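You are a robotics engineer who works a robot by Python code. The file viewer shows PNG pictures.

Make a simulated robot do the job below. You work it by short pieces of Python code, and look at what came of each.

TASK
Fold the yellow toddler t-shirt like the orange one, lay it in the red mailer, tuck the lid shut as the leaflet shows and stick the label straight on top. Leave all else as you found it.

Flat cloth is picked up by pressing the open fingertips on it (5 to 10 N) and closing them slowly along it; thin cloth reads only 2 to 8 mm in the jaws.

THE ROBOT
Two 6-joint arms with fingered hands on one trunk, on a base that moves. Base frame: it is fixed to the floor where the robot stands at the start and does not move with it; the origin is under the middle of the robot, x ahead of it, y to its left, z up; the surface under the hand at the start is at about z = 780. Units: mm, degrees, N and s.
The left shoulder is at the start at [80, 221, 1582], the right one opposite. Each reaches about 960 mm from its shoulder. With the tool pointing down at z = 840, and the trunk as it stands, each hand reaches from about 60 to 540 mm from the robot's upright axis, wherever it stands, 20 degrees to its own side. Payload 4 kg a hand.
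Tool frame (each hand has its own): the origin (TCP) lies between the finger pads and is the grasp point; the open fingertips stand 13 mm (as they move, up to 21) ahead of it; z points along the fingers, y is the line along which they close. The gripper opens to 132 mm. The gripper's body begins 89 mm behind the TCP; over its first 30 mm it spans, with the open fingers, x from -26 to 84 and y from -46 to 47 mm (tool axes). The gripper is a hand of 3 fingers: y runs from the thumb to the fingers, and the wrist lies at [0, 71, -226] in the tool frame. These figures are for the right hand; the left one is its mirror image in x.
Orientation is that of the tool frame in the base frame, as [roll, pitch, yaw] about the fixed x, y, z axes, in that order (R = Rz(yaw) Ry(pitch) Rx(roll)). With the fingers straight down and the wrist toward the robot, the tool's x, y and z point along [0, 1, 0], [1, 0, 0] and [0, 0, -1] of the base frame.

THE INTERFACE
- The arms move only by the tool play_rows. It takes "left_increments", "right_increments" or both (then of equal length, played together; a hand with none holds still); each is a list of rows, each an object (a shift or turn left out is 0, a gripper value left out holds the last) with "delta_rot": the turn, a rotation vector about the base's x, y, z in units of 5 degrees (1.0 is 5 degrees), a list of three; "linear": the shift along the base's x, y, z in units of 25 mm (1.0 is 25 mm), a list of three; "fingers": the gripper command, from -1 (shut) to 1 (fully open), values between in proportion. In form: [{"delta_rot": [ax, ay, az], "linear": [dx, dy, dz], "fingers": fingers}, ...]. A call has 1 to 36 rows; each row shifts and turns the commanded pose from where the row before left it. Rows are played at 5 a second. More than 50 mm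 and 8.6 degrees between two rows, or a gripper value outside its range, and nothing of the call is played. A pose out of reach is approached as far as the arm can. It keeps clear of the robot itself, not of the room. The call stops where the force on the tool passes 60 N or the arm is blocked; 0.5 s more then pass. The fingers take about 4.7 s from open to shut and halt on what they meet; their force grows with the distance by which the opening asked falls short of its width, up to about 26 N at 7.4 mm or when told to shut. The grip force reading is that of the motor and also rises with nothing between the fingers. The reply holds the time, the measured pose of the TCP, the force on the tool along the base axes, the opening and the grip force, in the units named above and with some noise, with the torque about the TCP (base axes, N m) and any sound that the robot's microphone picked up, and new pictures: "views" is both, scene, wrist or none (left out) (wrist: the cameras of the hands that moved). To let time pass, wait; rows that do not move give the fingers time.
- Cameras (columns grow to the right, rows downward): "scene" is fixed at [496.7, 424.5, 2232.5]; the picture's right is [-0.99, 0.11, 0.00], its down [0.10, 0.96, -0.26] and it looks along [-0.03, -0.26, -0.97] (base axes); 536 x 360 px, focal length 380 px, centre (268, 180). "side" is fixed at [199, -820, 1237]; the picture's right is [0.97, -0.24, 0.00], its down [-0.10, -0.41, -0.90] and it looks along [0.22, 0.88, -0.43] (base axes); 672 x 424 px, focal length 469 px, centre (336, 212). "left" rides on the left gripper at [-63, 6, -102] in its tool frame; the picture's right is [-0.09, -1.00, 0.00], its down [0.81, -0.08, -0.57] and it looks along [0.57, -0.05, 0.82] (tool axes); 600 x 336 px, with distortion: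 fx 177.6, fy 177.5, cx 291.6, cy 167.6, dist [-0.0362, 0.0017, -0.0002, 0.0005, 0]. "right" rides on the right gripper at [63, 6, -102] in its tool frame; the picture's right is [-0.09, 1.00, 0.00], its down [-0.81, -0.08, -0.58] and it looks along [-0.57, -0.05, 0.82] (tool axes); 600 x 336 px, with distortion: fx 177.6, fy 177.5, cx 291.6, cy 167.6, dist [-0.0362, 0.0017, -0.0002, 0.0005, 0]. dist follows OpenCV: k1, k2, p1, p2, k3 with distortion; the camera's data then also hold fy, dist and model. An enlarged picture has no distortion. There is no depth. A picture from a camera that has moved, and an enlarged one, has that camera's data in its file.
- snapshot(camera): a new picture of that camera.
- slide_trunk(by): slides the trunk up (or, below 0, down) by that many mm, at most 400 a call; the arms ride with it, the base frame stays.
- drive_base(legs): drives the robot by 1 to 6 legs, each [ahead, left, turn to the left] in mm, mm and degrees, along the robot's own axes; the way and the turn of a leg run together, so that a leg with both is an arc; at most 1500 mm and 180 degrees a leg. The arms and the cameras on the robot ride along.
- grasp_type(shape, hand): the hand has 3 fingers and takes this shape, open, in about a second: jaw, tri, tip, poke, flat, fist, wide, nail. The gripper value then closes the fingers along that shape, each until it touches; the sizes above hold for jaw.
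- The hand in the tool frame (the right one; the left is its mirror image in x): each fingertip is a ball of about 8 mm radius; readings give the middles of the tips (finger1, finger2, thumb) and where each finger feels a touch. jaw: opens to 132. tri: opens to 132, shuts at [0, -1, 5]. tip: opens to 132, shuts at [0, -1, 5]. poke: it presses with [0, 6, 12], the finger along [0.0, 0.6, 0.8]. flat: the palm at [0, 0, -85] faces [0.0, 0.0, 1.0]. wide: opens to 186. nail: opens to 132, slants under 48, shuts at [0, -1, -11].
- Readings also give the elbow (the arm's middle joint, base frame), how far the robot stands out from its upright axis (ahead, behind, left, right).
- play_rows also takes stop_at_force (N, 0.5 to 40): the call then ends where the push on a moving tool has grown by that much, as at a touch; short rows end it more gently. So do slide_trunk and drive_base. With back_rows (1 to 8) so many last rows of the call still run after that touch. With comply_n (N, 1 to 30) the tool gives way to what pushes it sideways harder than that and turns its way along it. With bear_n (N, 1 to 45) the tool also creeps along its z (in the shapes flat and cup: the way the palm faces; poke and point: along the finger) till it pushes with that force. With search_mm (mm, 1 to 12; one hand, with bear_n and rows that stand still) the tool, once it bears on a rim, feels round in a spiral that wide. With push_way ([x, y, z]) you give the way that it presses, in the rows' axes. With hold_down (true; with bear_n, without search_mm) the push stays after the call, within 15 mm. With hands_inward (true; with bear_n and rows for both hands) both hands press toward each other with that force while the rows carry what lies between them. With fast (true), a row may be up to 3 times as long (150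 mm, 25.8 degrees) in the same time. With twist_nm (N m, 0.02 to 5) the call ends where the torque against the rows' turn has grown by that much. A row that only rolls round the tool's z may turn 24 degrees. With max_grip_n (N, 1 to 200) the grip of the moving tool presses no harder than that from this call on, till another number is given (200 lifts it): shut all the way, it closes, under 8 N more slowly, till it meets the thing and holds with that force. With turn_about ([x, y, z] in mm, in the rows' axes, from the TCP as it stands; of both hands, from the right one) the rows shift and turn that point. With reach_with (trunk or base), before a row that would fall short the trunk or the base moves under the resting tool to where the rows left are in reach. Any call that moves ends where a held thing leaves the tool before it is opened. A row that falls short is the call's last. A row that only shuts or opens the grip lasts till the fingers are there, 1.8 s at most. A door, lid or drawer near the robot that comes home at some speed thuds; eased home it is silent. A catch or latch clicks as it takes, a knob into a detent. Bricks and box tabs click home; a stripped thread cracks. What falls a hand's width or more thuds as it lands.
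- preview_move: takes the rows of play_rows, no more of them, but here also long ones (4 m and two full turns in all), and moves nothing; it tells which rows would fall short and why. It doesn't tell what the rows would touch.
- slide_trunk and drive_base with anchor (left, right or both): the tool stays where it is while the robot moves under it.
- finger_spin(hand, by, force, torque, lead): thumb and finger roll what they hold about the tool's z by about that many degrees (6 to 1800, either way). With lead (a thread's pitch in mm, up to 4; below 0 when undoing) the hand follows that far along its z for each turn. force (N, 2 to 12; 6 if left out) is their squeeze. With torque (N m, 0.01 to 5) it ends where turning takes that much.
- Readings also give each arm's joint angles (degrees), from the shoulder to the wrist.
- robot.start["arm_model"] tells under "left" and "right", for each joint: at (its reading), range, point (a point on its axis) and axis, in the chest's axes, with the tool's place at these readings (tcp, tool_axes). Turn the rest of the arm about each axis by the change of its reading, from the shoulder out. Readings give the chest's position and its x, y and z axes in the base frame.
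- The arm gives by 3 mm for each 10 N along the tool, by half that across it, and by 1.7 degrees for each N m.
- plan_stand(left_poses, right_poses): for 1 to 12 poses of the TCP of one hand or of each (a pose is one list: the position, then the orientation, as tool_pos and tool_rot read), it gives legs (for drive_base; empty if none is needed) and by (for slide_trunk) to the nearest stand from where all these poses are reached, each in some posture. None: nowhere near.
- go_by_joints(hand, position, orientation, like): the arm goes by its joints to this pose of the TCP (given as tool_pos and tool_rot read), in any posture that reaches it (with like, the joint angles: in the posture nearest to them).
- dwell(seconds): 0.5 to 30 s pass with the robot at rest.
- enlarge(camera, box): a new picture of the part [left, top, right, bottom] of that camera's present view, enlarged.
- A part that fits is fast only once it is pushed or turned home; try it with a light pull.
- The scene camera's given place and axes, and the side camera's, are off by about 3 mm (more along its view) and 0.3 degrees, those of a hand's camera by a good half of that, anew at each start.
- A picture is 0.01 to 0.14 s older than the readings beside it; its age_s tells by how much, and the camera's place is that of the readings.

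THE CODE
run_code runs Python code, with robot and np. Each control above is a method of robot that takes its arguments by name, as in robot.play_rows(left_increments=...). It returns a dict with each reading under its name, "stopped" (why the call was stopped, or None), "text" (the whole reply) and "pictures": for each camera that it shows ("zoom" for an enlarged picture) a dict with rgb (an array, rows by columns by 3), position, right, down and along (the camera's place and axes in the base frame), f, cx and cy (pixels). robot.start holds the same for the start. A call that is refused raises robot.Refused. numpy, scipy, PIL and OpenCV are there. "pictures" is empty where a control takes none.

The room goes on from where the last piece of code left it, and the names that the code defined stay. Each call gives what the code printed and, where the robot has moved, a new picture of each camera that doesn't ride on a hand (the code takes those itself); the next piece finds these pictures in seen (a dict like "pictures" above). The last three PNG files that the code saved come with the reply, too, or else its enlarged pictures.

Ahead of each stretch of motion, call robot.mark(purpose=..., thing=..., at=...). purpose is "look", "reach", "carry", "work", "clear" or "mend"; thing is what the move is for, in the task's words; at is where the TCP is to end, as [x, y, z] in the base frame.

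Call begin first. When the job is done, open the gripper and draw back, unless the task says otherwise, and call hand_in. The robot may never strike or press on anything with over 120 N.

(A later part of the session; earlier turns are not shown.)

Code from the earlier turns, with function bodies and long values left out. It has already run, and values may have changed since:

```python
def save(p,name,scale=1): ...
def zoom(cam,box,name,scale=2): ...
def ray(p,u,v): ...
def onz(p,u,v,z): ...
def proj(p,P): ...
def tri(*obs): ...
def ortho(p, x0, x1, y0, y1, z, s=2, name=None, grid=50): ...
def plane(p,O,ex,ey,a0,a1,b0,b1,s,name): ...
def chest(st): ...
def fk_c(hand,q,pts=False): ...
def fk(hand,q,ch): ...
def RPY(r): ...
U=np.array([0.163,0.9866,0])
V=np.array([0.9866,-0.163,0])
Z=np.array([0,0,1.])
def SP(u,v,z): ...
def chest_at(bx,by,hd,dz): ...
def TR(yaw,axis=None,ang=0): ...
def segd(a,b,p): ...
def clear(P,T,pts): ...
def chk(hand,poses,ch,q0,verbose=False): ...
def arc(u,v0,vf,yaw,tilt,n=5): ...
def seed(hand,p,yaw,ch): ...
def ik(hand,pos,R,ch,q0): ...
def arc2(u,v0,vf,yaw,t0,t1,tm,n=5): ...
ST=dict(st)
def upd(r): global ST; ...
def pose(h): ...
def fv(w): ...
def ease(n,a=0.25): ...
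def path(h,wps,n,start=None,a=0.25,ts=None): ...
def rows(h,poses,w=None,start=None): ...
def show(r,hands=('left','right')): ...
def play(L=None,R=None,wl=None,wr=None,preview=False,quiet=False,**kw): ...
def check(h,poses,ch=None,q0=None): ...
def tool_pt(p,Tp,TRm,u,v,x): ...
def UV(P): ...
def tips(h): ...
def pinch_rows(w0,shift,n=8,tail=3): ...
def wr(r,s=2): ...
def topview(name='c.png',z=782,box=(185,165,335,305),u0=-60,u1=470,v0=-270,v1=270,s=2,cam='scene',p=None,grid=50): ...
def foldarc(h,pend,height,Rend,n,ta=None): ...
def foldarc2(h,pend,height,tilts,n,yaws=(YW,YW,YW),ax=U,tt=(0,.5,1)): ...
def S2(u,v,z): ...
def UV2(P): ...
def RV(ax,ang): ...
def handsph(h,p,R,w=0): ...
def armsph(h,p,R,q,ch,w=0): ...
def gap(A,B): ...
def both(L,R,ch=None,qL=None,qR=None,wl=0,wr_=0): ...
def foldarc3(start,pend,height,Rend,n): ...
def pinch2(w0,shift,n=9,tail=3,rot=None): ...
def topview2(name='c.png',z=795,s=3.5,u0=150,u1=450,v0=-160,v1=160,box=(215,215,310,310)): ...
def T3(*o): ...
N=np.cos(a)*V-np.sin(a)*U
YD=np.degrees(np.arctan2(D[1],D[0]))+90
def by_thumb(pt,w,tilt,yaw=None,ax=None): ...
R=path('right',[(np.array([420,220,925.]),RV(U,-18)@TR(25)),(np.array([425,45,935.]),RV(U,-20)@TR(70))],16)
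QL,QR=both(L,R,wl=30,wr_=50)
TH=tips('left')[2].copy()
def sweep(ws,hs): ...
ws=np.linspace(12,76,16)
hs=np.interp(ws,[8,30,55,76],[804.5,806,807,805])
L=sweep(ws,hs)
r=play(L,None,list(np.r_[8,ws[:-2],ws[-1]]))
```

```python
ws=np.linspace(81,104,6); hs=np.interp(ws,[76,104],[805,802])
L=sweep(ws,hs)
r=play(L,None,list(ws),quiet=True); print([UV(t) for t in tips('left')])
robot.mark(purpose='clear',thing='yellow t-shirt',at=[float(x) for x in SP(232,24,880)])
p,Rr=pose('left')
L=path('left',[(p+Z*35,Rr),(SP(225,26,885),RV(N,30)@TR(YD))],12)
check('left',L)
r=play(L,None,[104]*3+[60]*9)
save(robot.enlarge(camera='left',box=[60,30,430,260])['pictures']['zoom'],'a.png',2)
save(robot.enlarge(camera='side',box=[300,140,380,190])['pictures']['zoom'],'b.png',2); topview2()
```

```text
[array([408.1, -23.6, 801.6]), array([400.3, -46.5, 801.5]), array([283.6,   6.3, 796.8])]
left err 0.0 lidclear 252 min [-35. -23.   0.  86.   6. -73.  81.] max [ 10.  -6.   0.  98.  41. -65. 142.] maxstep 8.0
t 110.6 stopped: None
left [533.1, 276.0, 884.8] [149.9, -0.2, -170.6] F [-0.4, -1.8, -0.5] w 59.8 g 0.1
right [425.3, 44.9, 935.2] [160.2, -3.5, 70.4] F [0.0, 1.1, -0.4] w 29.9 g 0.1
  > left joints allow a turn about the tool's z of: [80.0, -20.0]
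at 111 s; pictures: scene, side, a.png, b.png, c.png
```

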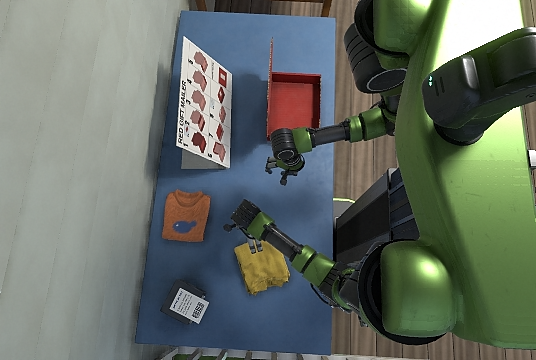

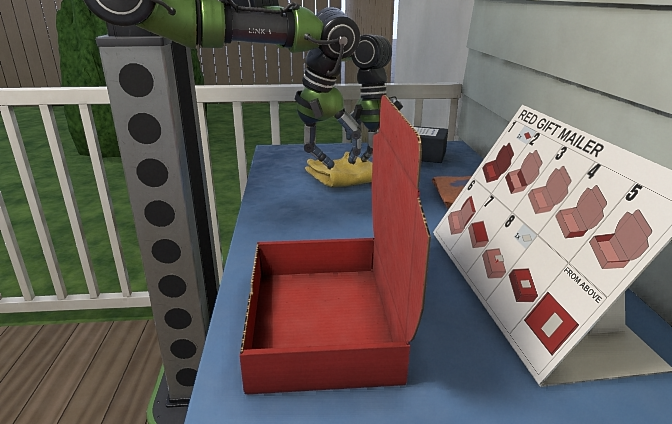

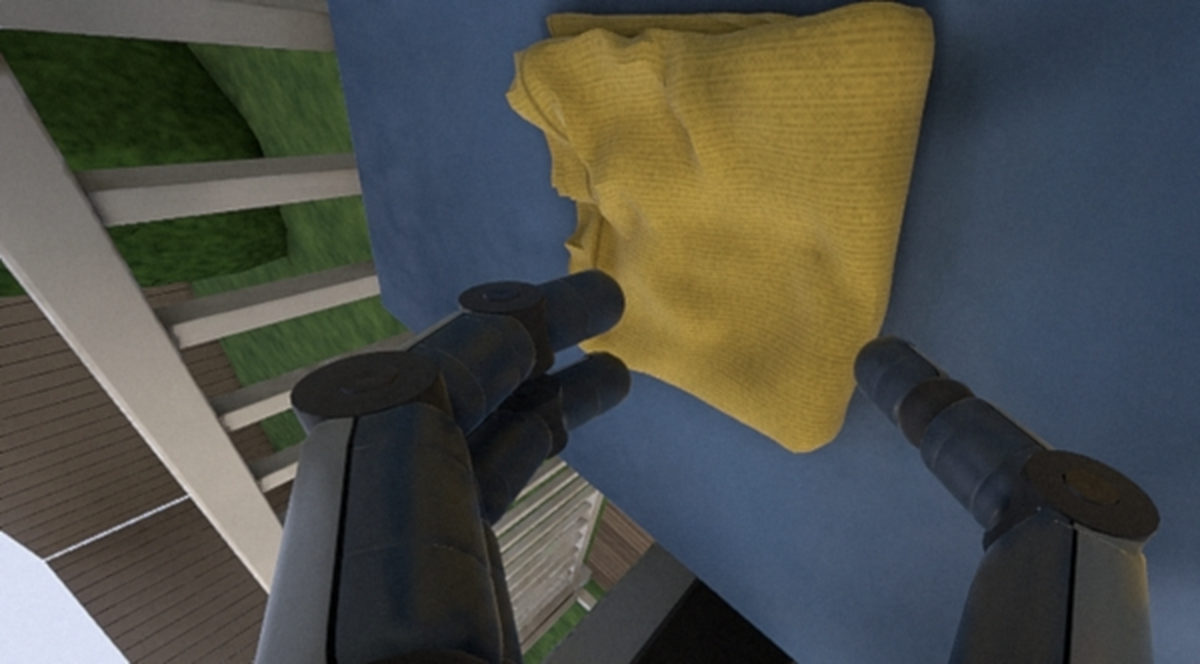

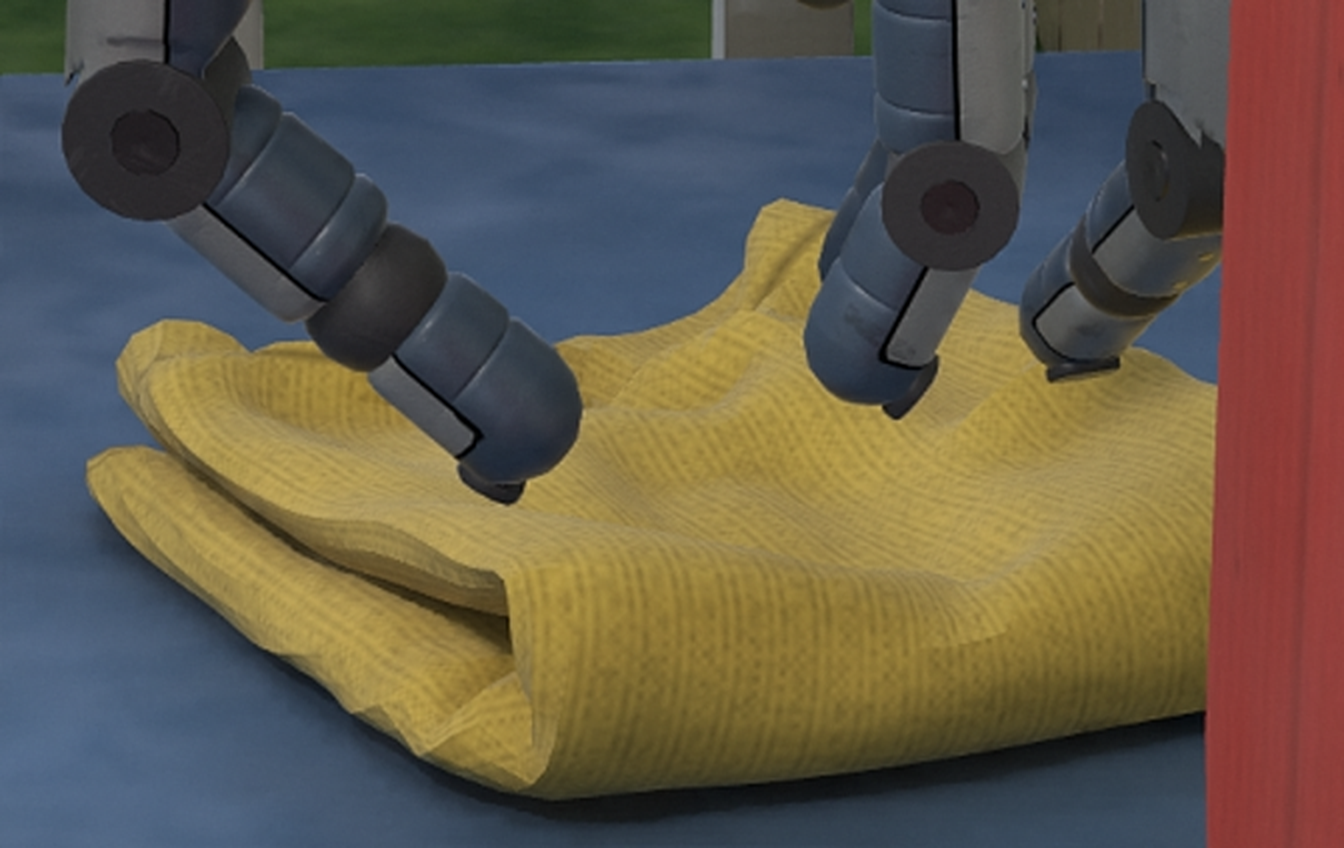

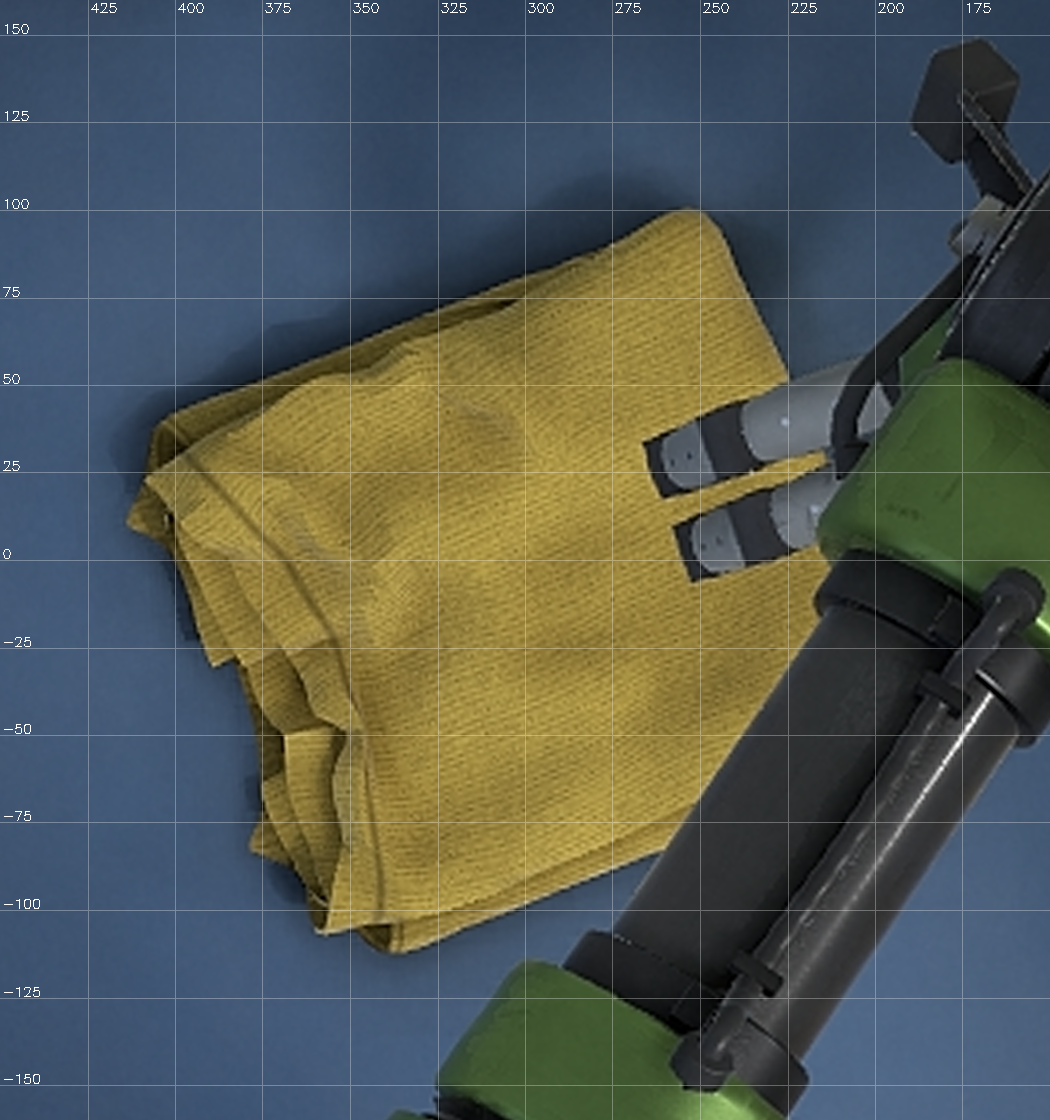

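```python
za=robot.enlarge(camera='left',box=[60,30,430,260])['pictures']['zoom']
print([UV(onz(za,u/2,v/2,797)) for u,v in ((934,40),(912,170),(888,300),(838,435))])
a=np.radians(-21.3); D=np.cos(a)*U+np.sin(a)*V; N=np.cos(a)*V-np.sin(a)*U; YD=np.degrees(np.arctan2(D[1],D[0]))+90
pts=np.array([onz(za,u/2,v/2,797) for u,v in ((912,170),(888,300))]); C0=SP(368,-35,0)
print((pts-C0)@D,(pts-C0)@N)
ext=float(np.mean((pts-C0)@D)); FE=C0+D*ext; print(UV(FE))
L=path('left',[by_thumb(FE-22*D+Z*815,44,36),by_thumb(FE-7*D+Z*790,40,36)],11)
check('left',L)
r=play(L,None,40,preview=True)
if 'fall short' not in r['text']:
    robot.mark(purpose='reach',thing='yellow t-shirt',at=[float(x) for x in L[-1][0]])
    r=play(L,None,40); print([UV(t) for t in tips('left')])
    save(robot.enlarge(camera='left',box=[170,70,430,230])['pictures']['zoom'],'a.png',2)
    save(robot.enlarge(camera='side',box=[310,150,380,200])['pictures']['zoom'],'b.png',2)
```

```text
[array([244.6,  99.6, 797. ]), array([229.9,  67.9, 797. ]), array([211.2,  26. , 797. ]), array([193.3, -43. , 797. ])]
[-166.1 -168.2] [45.7 -0.1]
[212.3  25.7   0. ]
left err 0.0 lidclear 227 min [-39.  -5.   0.  63.   2. -73. 142.] max [-35.   2.   0.  86.   6. -62. 149.] maxstep 3.0
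every row is in reach
left fingertips at the last pose, as now bent (base frame): [[531.0, 312.0, 828.0], [507.0, 307.0, 828.0], [532.0, 248.0, 784.0]]
t 113.2 stopped: None
left [526.0, 276.1, 810.5] [143.9, 0.2, -167.7] F [-0.3, -2.6, -0.1] w 40.6 g 0.1
right [425.3, 44.8, 935.2] [160.2, -3.5, 70.4] F [-0.4, 1.0, -0.6] w 29.9 g 0.1
  > left joints allow a turn about the tool's z of: [80.0, -10.0]
[array([252.8,  22.2, 822.1]), array([245.5,  -1.7, 823.2]), array([204.9,  27.8, 790.1])]
at 113 s; pictures: scene, side, a.png, b.png
```

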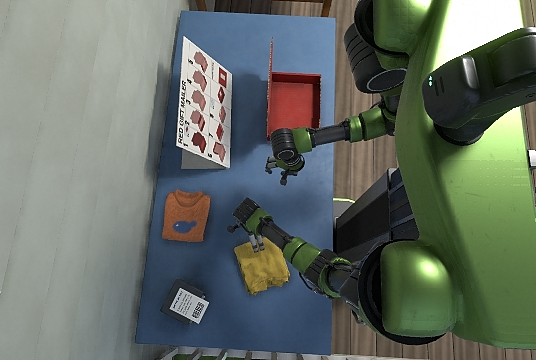

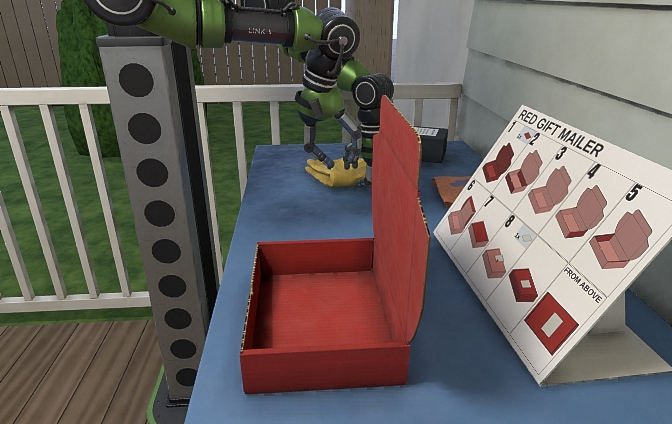

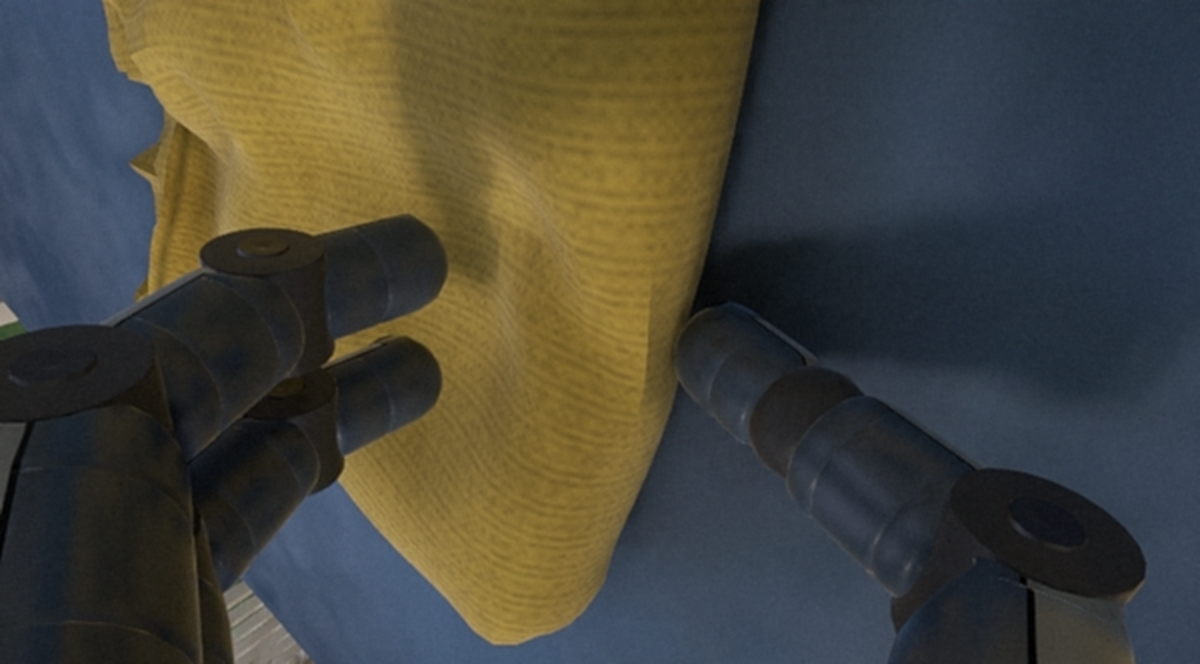

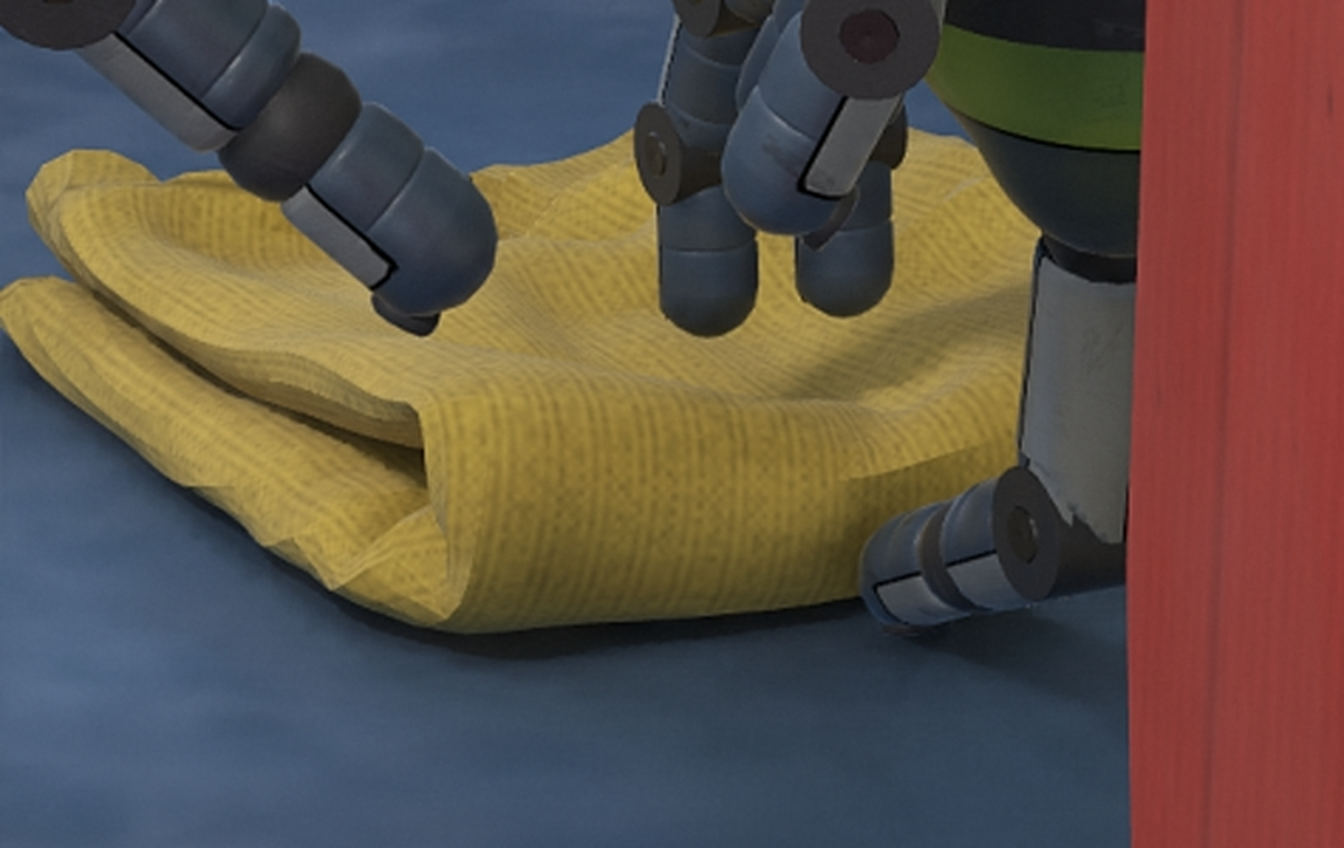

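```python
def grip_pose(dt,zt,df,zf):
    w=np.hypot(df-dt,zf-zt)-17; th=np.degrees(np.arctan2(zf-zt+1,df-dt)); return by_thumb(FE+dt*D+Z*zt,max(w,0),th),max(w,0)
key=np.array([(-7,790,39,822.5),(-6,789.3,47,806),(5,789.3,42,801),(16,789.5,31,799)])
tt=np.r_[np.linspace(0.25,1,4),np.linspace(1.25,3,8)]
G=[grip_pose(*[np.interp(t,range(4),key[:,j]) for j in range(4)]) for t in tt]
L=[g[0] for g in G]; W=[g[1] for g in G]; W=[W[0]]+W[:-1]
L+= [L[-1]]*4; W+=[0]*4
print(np.round(W)); check('left',L)
r=play(L,None,W); print([UV(t) for t in tips('left')])
save(robot.enlarge(camera='left',box=[170,70,430,230])['pictures']['zoom'],'a.png',2)
save(robot.enlarge(camera='side',box=[310,150,380,200])['pictures']['zoom'],'b.png',2)
```

```text
[39. 39. 38. 38. 39. 34. 30. 26. 22. 16. 11.  6.  0.  0.  0.  0.]
left err 0.0 lidclear 247 min [-37.  -8.   0.  62.   3. -60. 131.] max [-29.   2.   0.  75.  17. -51. 146.] maxstep 6.0
t 116.8 stopped: None
left [525.2, 284.1, 798.1] [145.1, -0.3, -168.2] F [-0.3, -2.6, 0.5] w 12.1 g 25.8
right [425.3, 44.8, 935.2] [160.2, -3.5, 70.4] F [0.0, 1.2, -0.5] w 29.9 g 0.0
  > left_mean force: [-0.36, -2.4, 0.22]
  > right_mean force: [0.05, 1.24, -0.47]
  > left joints allow a turn about the tool's z of: [70.0, -10.0]
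[array([245.7,  25.7, 801. ]), array([237.4,   3.3, 801.7]), array([229.3,  19.3, 795.9])]
at 117 s; pictures: scene, side, a.png, b.png
```

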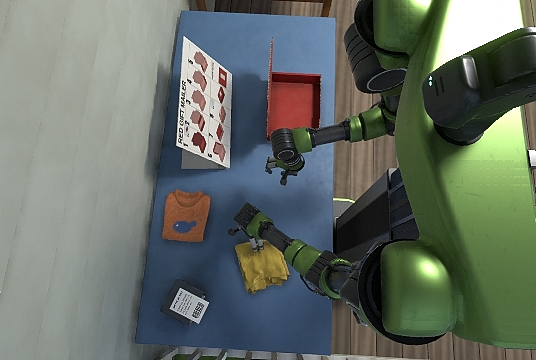

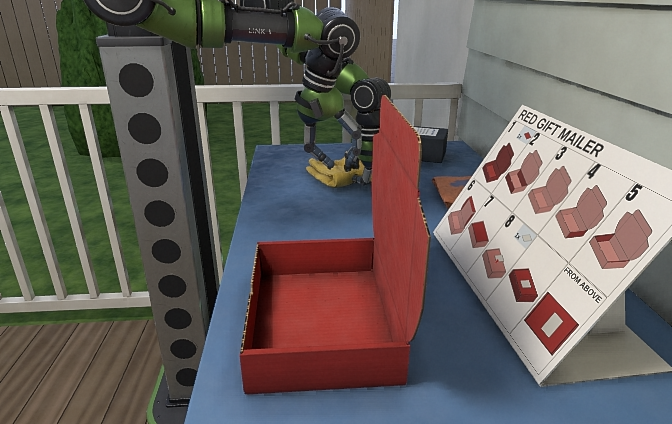

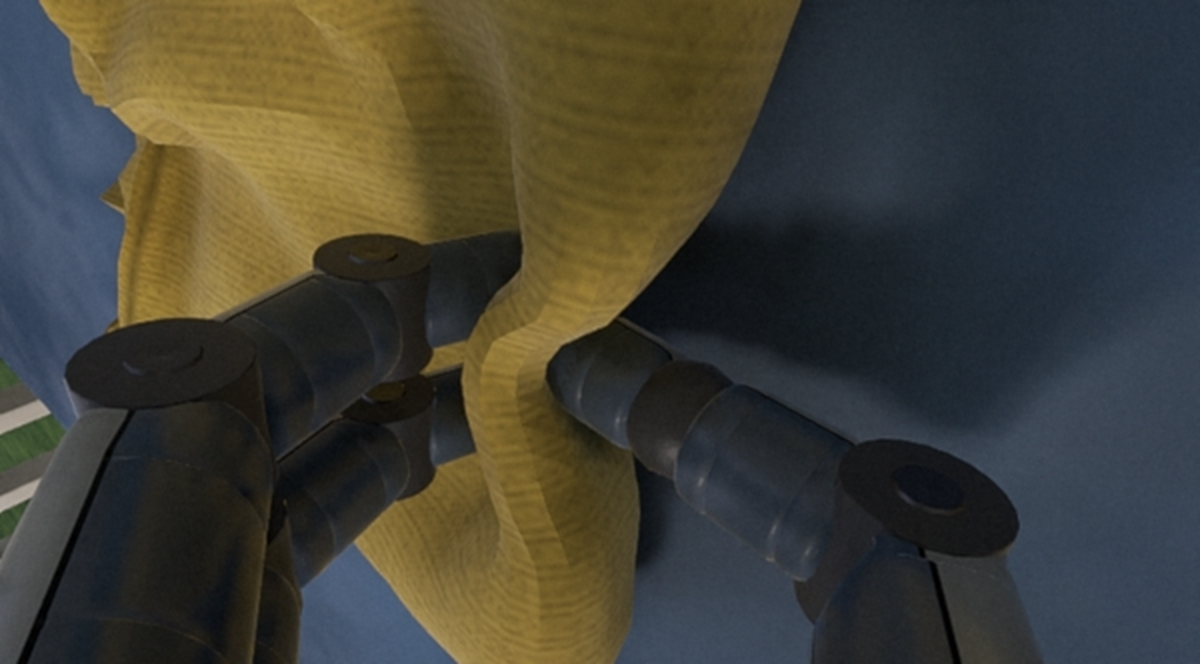

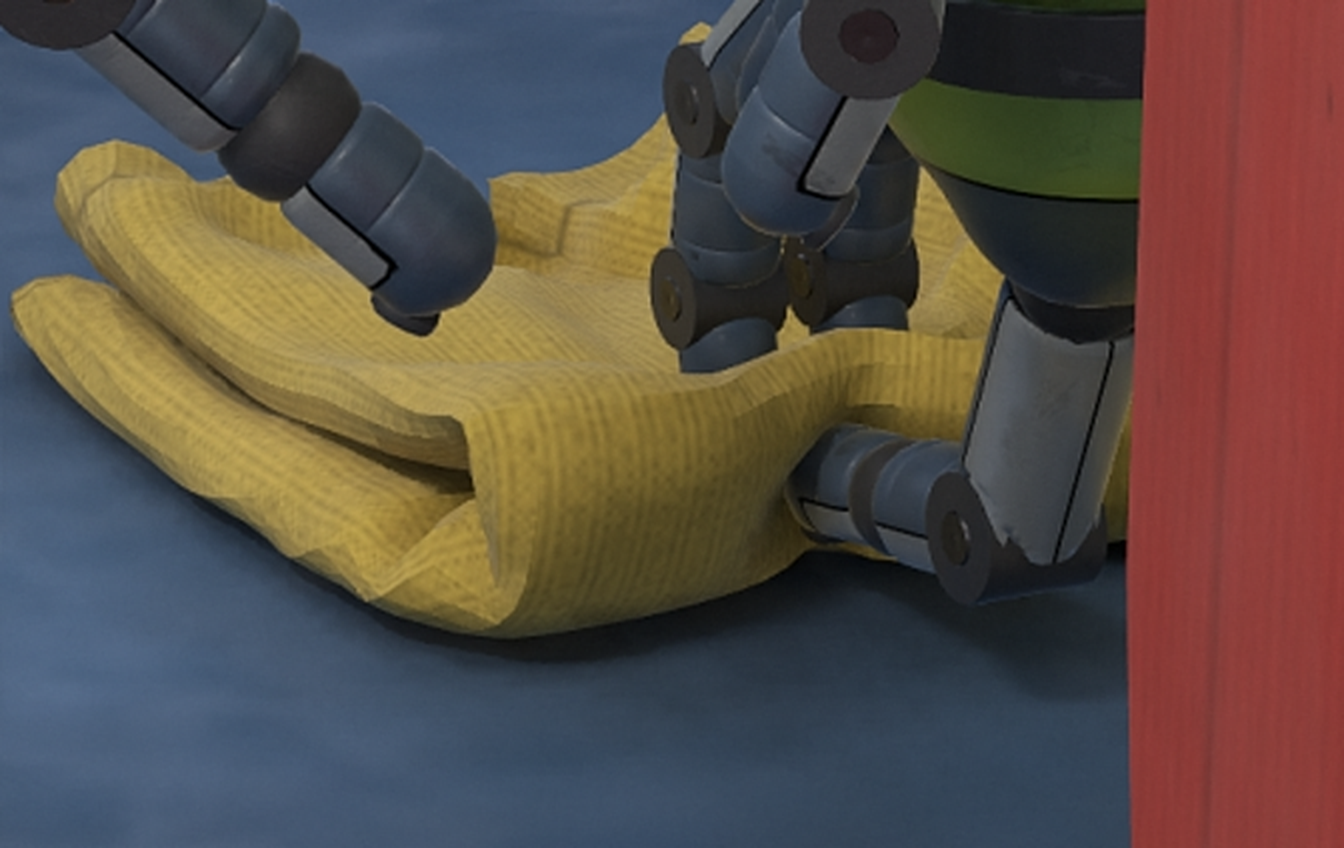

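```python
BY=np.array([0.1667,0.986,0]); BX=np.array([0.986,-0.1667,0]); BC=np.array([315.8,-251.0,0]); YB=80.4
def BP(a,b,z): return BC+a*BX+b*BY+z*Z
def AB(P): d=np.array(P)-BC; return np.array([d@BX,d@BY,P[2]])
print(AB(pose('left')[0]),AB(pose('right')[0]),AB(np.r_[ST['robot x, y, heading'][:2],0]))
ch=chest(ST)
for a,b,lean in ((60,500,0),(60,420,0),(90,500,0),(90,500,-8),(120,500,0),(90,560,-8)):
    q,e=ik('left',BP(a,b,1045),RV(BY,lean)@TR(YB+90),ch,ST['left_joint angles']); print(a,b,lean,q,round(e,1))
for sa,sb in ((-330,0),(-400,0),(-330,-50)):
    P0=BP(sa,sb,0); ch2=chest_at(P0[0],P0[1],-9.6,0); print('stand',sa,sb,P0)
    for a,b,z,tl in ((-5,100,1045,0),(-5,-110,1045,0),(-5,-110,970,0),(-5,0,920,-20),(-5,60,840,-25),(-5,60,815,-10)):
        q,e=ik('left',BP(a,b,z),RV(BX,tl)@RV(BY,-4)@TR(YB+90),ch2,[-20,-10,0,90,30,-90,100]); print((a,b,z),q,round(e,1))
```

```text
[117.3 562.5 798.1] [ 58.7 309.9 935.2] [-207.2  475.4    0. ]
60 500 0 [-33.5 -23.1   0.  127.4  33.2 -81.4 124.7] 0.0
60 420 0 [-47.4 -14.7   0.  121.1  27.  -76.5 137.6] 0.0
90 500 0 [-29.8 -18.9   0.  124.4  34.4 -84.4 122.4] 0.0
90 500 -8 [-33.7 -23.4   0.  127.2  29.8 -75.7 120.1] 0.0
120 500 0 [-26.9 -14.7   0.  121.   35.4 -86.8 120.5] 0.0
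90 560 -8 [-19.2 -27.8   0.  129.9  35.6 -82.  107.1] 0.0
stand -330 0 [  -9.6 -196.     0. ]
(-5, 100, 1045) [-13.  -22.4   0.  126.8  38.  -90.1 106.6] 0.0
(-5, -110, 1045) [-49.2  -4.5   0.  111.6  23.4 -74.1 138. ] 0.0
(-5, -110, 970) [-49.2  -5.4   0.   99.9  25.4 -62.7 132.5] 0.0
(-5, 0, 920) [-19.4 -19.1   0.   97.   62.5 -64.3  86.3] 0.0
(-5, 60, 840) [ -1.  -14.4   0.   76.   69.6 -74.9  61.4] 0.0
(-5, 60, 815) [-13.5 -14.5   0.   78.1  57.2 -60.6  73.8] 0.0
stand -400 0 [ -78.6 -184.3    0. ]
(-5, 100, 1045) [-10.  -11.4   0.  118.2  38.8 -93.7 105.8] 0.0
(-5, -110, 1045) [-41.5   2.9   0.  103.4  27.4 -76.6 130.8] 0.0
(-5, -110, 970) [-41.5   2.2   0.   91.8  29.4 -65.7 124.6] 0.0
(-5, 0, 920) [-15.1  -9.2   0.   88.7  61.9 -68.8  85.7] 0.0
(-5, 60, 840) [ -0.8  -4.2   0.   66.5  69.3 -75.4  62.1] 0.0
(-5, 60, 815) [-10.4  -4.4   0.   68.8  56.3 -63.4  72.8] 0.0
stand -330 -50 [ -17.9 -245.3    0. ]
(-5, 100, 1045) [ -0.6 -23.4   0.  127.5  40.4 -97.4  97. ] 0.0
(-5, -110, 1045) [-43.1 -10.    0.  116.9  26.5 -76.4 132.5] 0.0
(-5, -110, 970) [-43.2 -10.9   0.  105.2  28.6 -65.2 126.4] 0.0
(-5, 0, 920) [ -7.5 -20.7   0.   98.2  62.2 -74.4  80.1] 0.0
(-5, 60, 840) [ 11.5 -13.8   0.   75.4  64.3 -85.1  57.1] 0.0
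(-5, 60, 815) [ -1.1 -15.4   0.   78.8  54.6 -69.7  66.8] 0.0
at 117 s; pictures: none, as the robot has not moved
```

```python
RH=RV(BY,-3)@TR(YB+90)
p,Rr=pose('left')
L=path('left',[(p+D*25+Z*70,RV(N,22)@TR(YD)),(p+D*45+Z*165,RV(N,6)@TR(YD-8)),(BP(100,560,1048),RH)],24)
both(L,[pose('right')]*24)
r=play(L,None,preview=True)
if 'fall short' not in r['text']:
    robot.mark(purpose='carry',thing='yellow t-shirt',at=[float(x) for x in L[-1][0]])
    r=play(L,None,views='wrist'); wr(r)
    save(robot.enlarge(camera='side',box=[270,40,400,200])['pictures']['zoom'],'b.png',2)
    save(robot.snapshot(camera='right')['pictures']['right'],'c.png',2)
```

```text
left err 0.0 lidclear 250 min [-36. -24.   0.  64.   4. -89. 109.] max [-11.   1.   0. 128.  37. -60. 145.] maxstep 5.0
right err 0.0 lidclear 77 min [ -14.  -31.    0.  115.   11. -102.   24.] max [ -14.  -31.    0.  115.   11. -102.   24.] maxstep 0.0
gap (83, 4, 1) 0
every row is in reach
left fingertips at the last pose, as now bent (base frame): [[521.0, 292.0, 1045.0], [497.0, 296.0, 1044.0], [507.0, 280.0, 1049.0]]
t 122.9 stopped: None
left [507.5, 284.2, 1047.9] [-179.8, 3.0, 170.4] F [0.2, 0.5, -0.5] w 11.6 g 26.4
right [425.0, 45.2, 935.3] [160.2, -3.5, 70.4] F [0.2, 1.1, -0.6] w 29.9 g 0.0
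  > left joints allow a turn about the tool's z of: [40.0, -50.0]
at 124 s; pictures: scene, side, a.png, b.png, c.png
```

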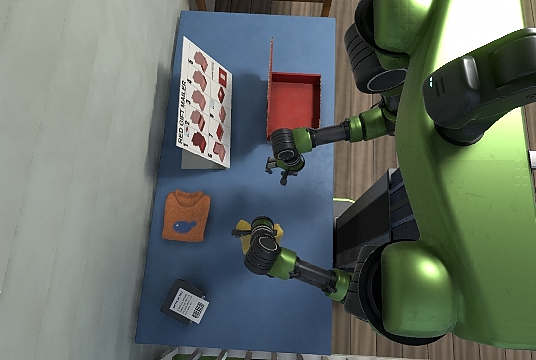

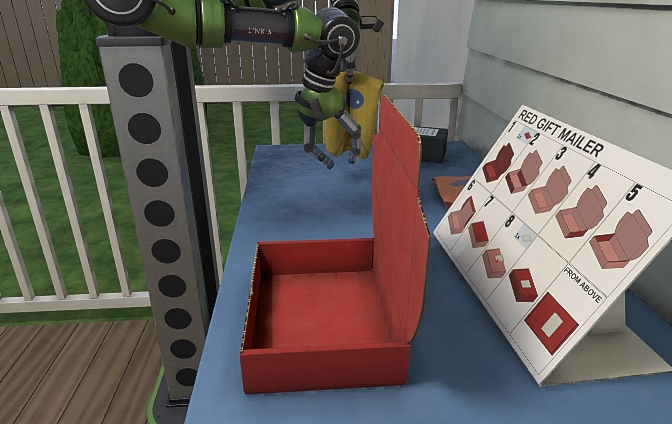

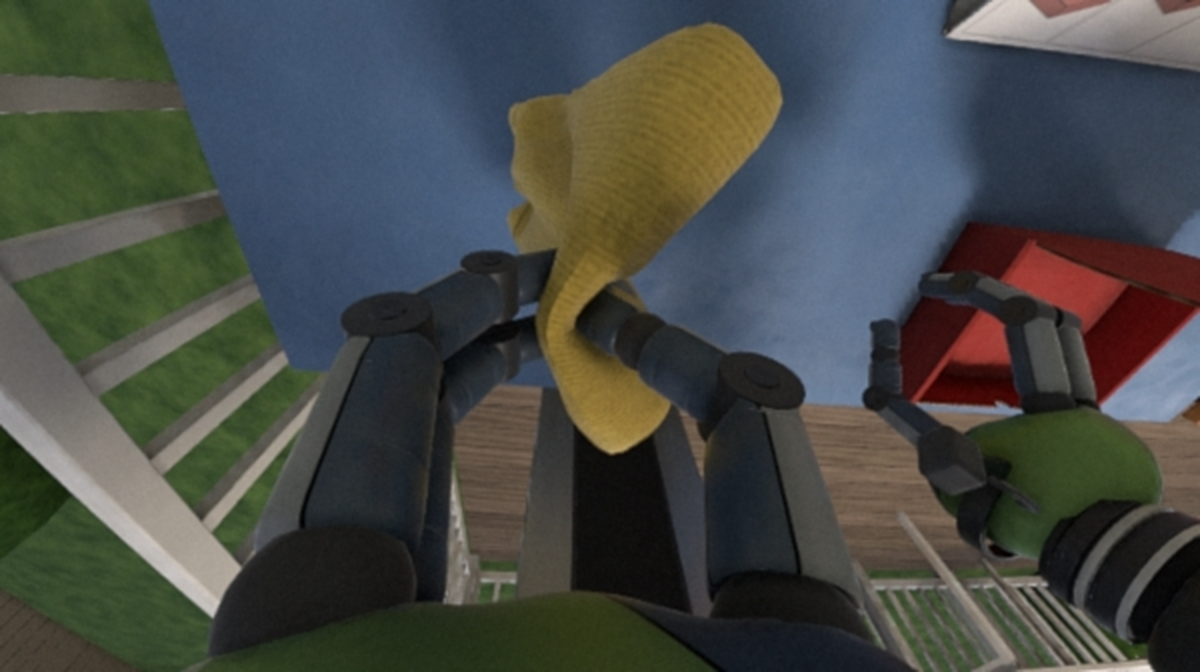

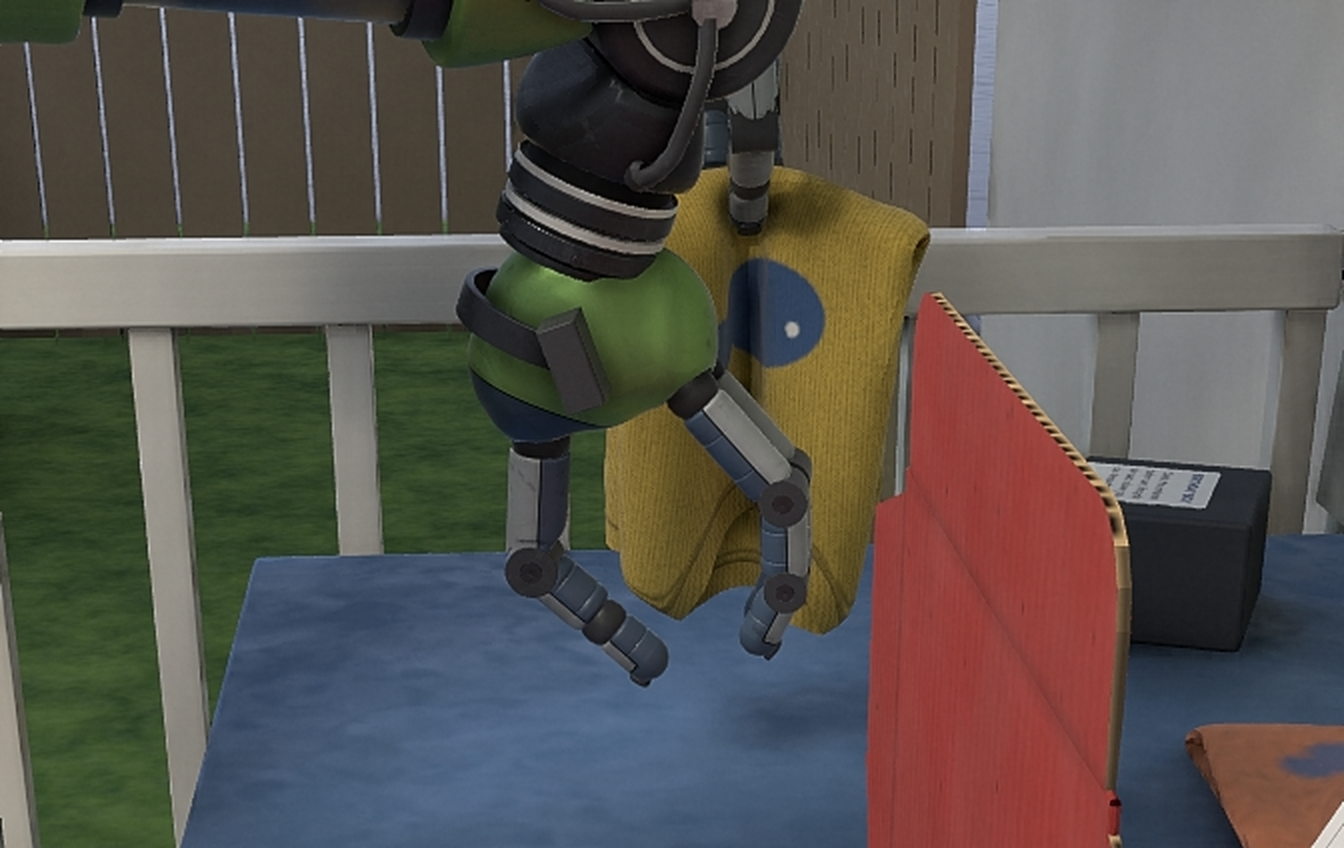

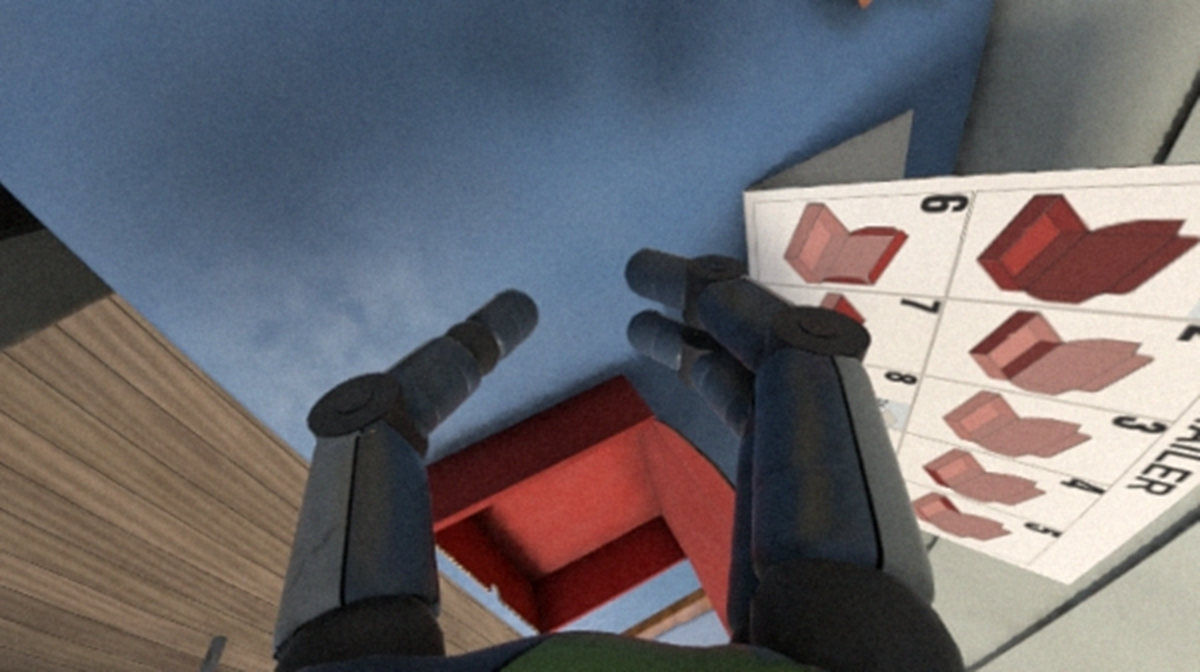

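```python
zz=robot.enlarge(camera='side',box=[270,40,400,200])['pictures']['zoom']
def onb(p,u,v,b):
    o,d=ray(p,u,v); t=(b-(o-BC)@BY)/(d@BY); return o+t*d
def ona(p,u,v,a):
    o,d=ray(p,u,v); t=(a-(o-BC)@BX)/(d@BX); return o+t*d
print(AB(onb(zz,822/2,632/2,530)),AB(onb(zz,678/2,618/2,530)))
robot.mark(purpose='carry',thing='yellow t-shirt',at=[float(x) for x in BP(-103,85,1048)])
r=upd(robot.drive_base(legs=[[-205,-474,-0.4]])); show(r)
print(ST['robot x, y, heading'],AB(pose('left')[0]),AB(pose('right')[0]))
save(robot.enlarge(camera='side',box=[200,40,450,400])['pictures']['zoom'],'b.png',2)
save(robot.enlarge(camera='scene',box=[240,50,370,170])['pictures']['zoom'],'a.png',2)
```

```text
[130.9 530.  854.5] [ 62.6 530.  863.2]
t 128.1 stopped: None
left [225.6, -144.1, 1047.6] [-179.9, 3.0, 169.1] F [0.5, 0.1, -0.3] w 11.6 g 26.3
right [138.2, -381.7, 935.3] [160.2, -3.5, 69.1] F [0.2, 1.1, -0.3] w 29.9 g 0.0
[-91.9, -169.1, -10.4] [-106.8   90.4 1047.6] [-153.3 -158.5  935.3]
at 128 s; pictures: scene, side, b.png, a.png
```

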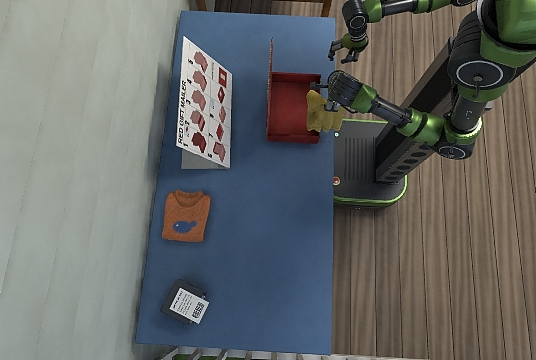

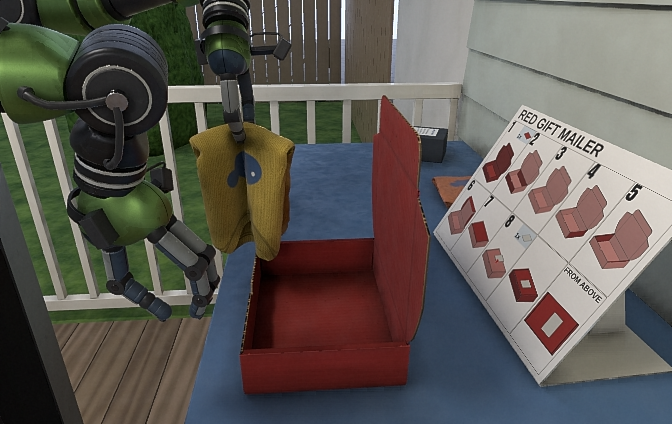

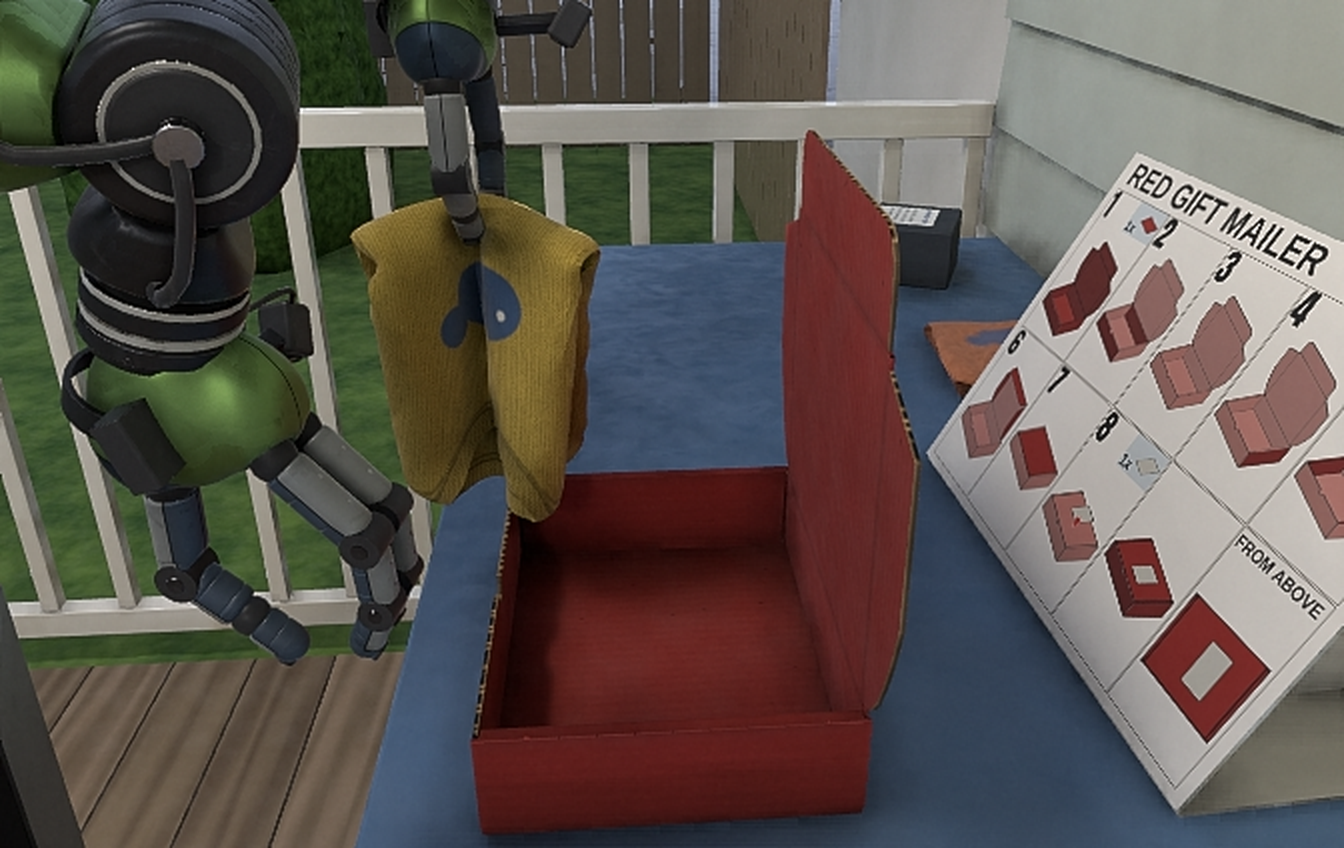

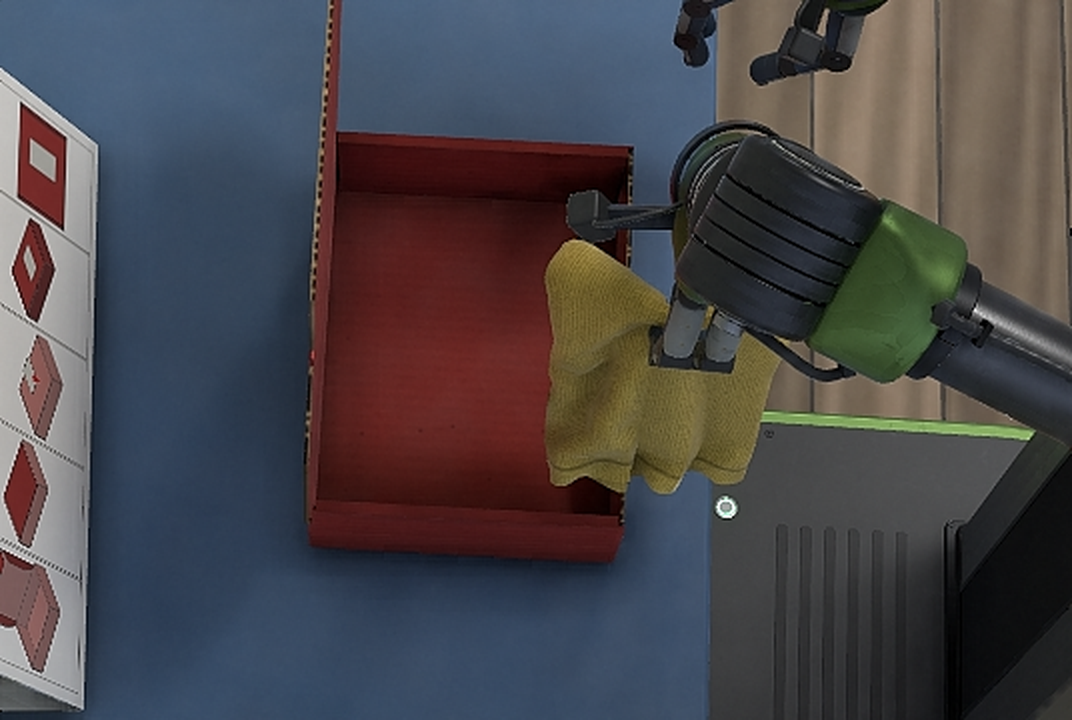

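```python
zz2=robot.enlarge(camera='side',box=[200,40,450,400])['pictures']['zoom']
zt=robot.enlarge(camera='scene',box=[240,50,370,170])['pictures']['zoom']
p0=AB(pose('left')[0]); print(p0)
# the same hanging shape seen from two hand positions = stereo
sh=pose('left')[0]-np.array([507.5,284.2,1047.9])
zz_=dict(zz); zz_['position']=np.array(zz['position'])+sh
for o1,o2 in (((822,632),(534,521)),((678,618),(441,503)),((928,236),(598,247))):
    X,e=tri((zz_,o1[0]/2,o1[1]/2),(zz2,o2[0]/2,o2[1]/2)); print(AB(X)-p0,e)
for u,v in ((560,484),(665,492),(735,484)): print('hem',AB(onz(zt,u/2,v/2,865))-p0)
print('top corner',AB(onz(zt,572/2,242/2,1035))-p0)
save(robot.enlarge(camera='left',box=[200,0,420,240])['pictures']['zoom'],'a.png',2)
save(robot.enlarge(camera='side',box=[180,115,300,270])['pictures']['zoom'],'b.png',2)
```

```text
[-106.8   90.4 1047.6]
[  27.2  -50.5 -185.1] [1.5, 1.5]
[ -37.1  -18.2 -187.6] [1.3, 1.3]
[ 74.5 -22.1 -10.8] [1.1, 1.1]
hem [  49.1   29.9 -182.6]
hem [ -18.5   31.3 -182.6]
hem [ -63.3   23.  -182.6]
top corner [ 62.5 -49.9 -12.6]
at 129 s; pictures: a.png, b.png
```

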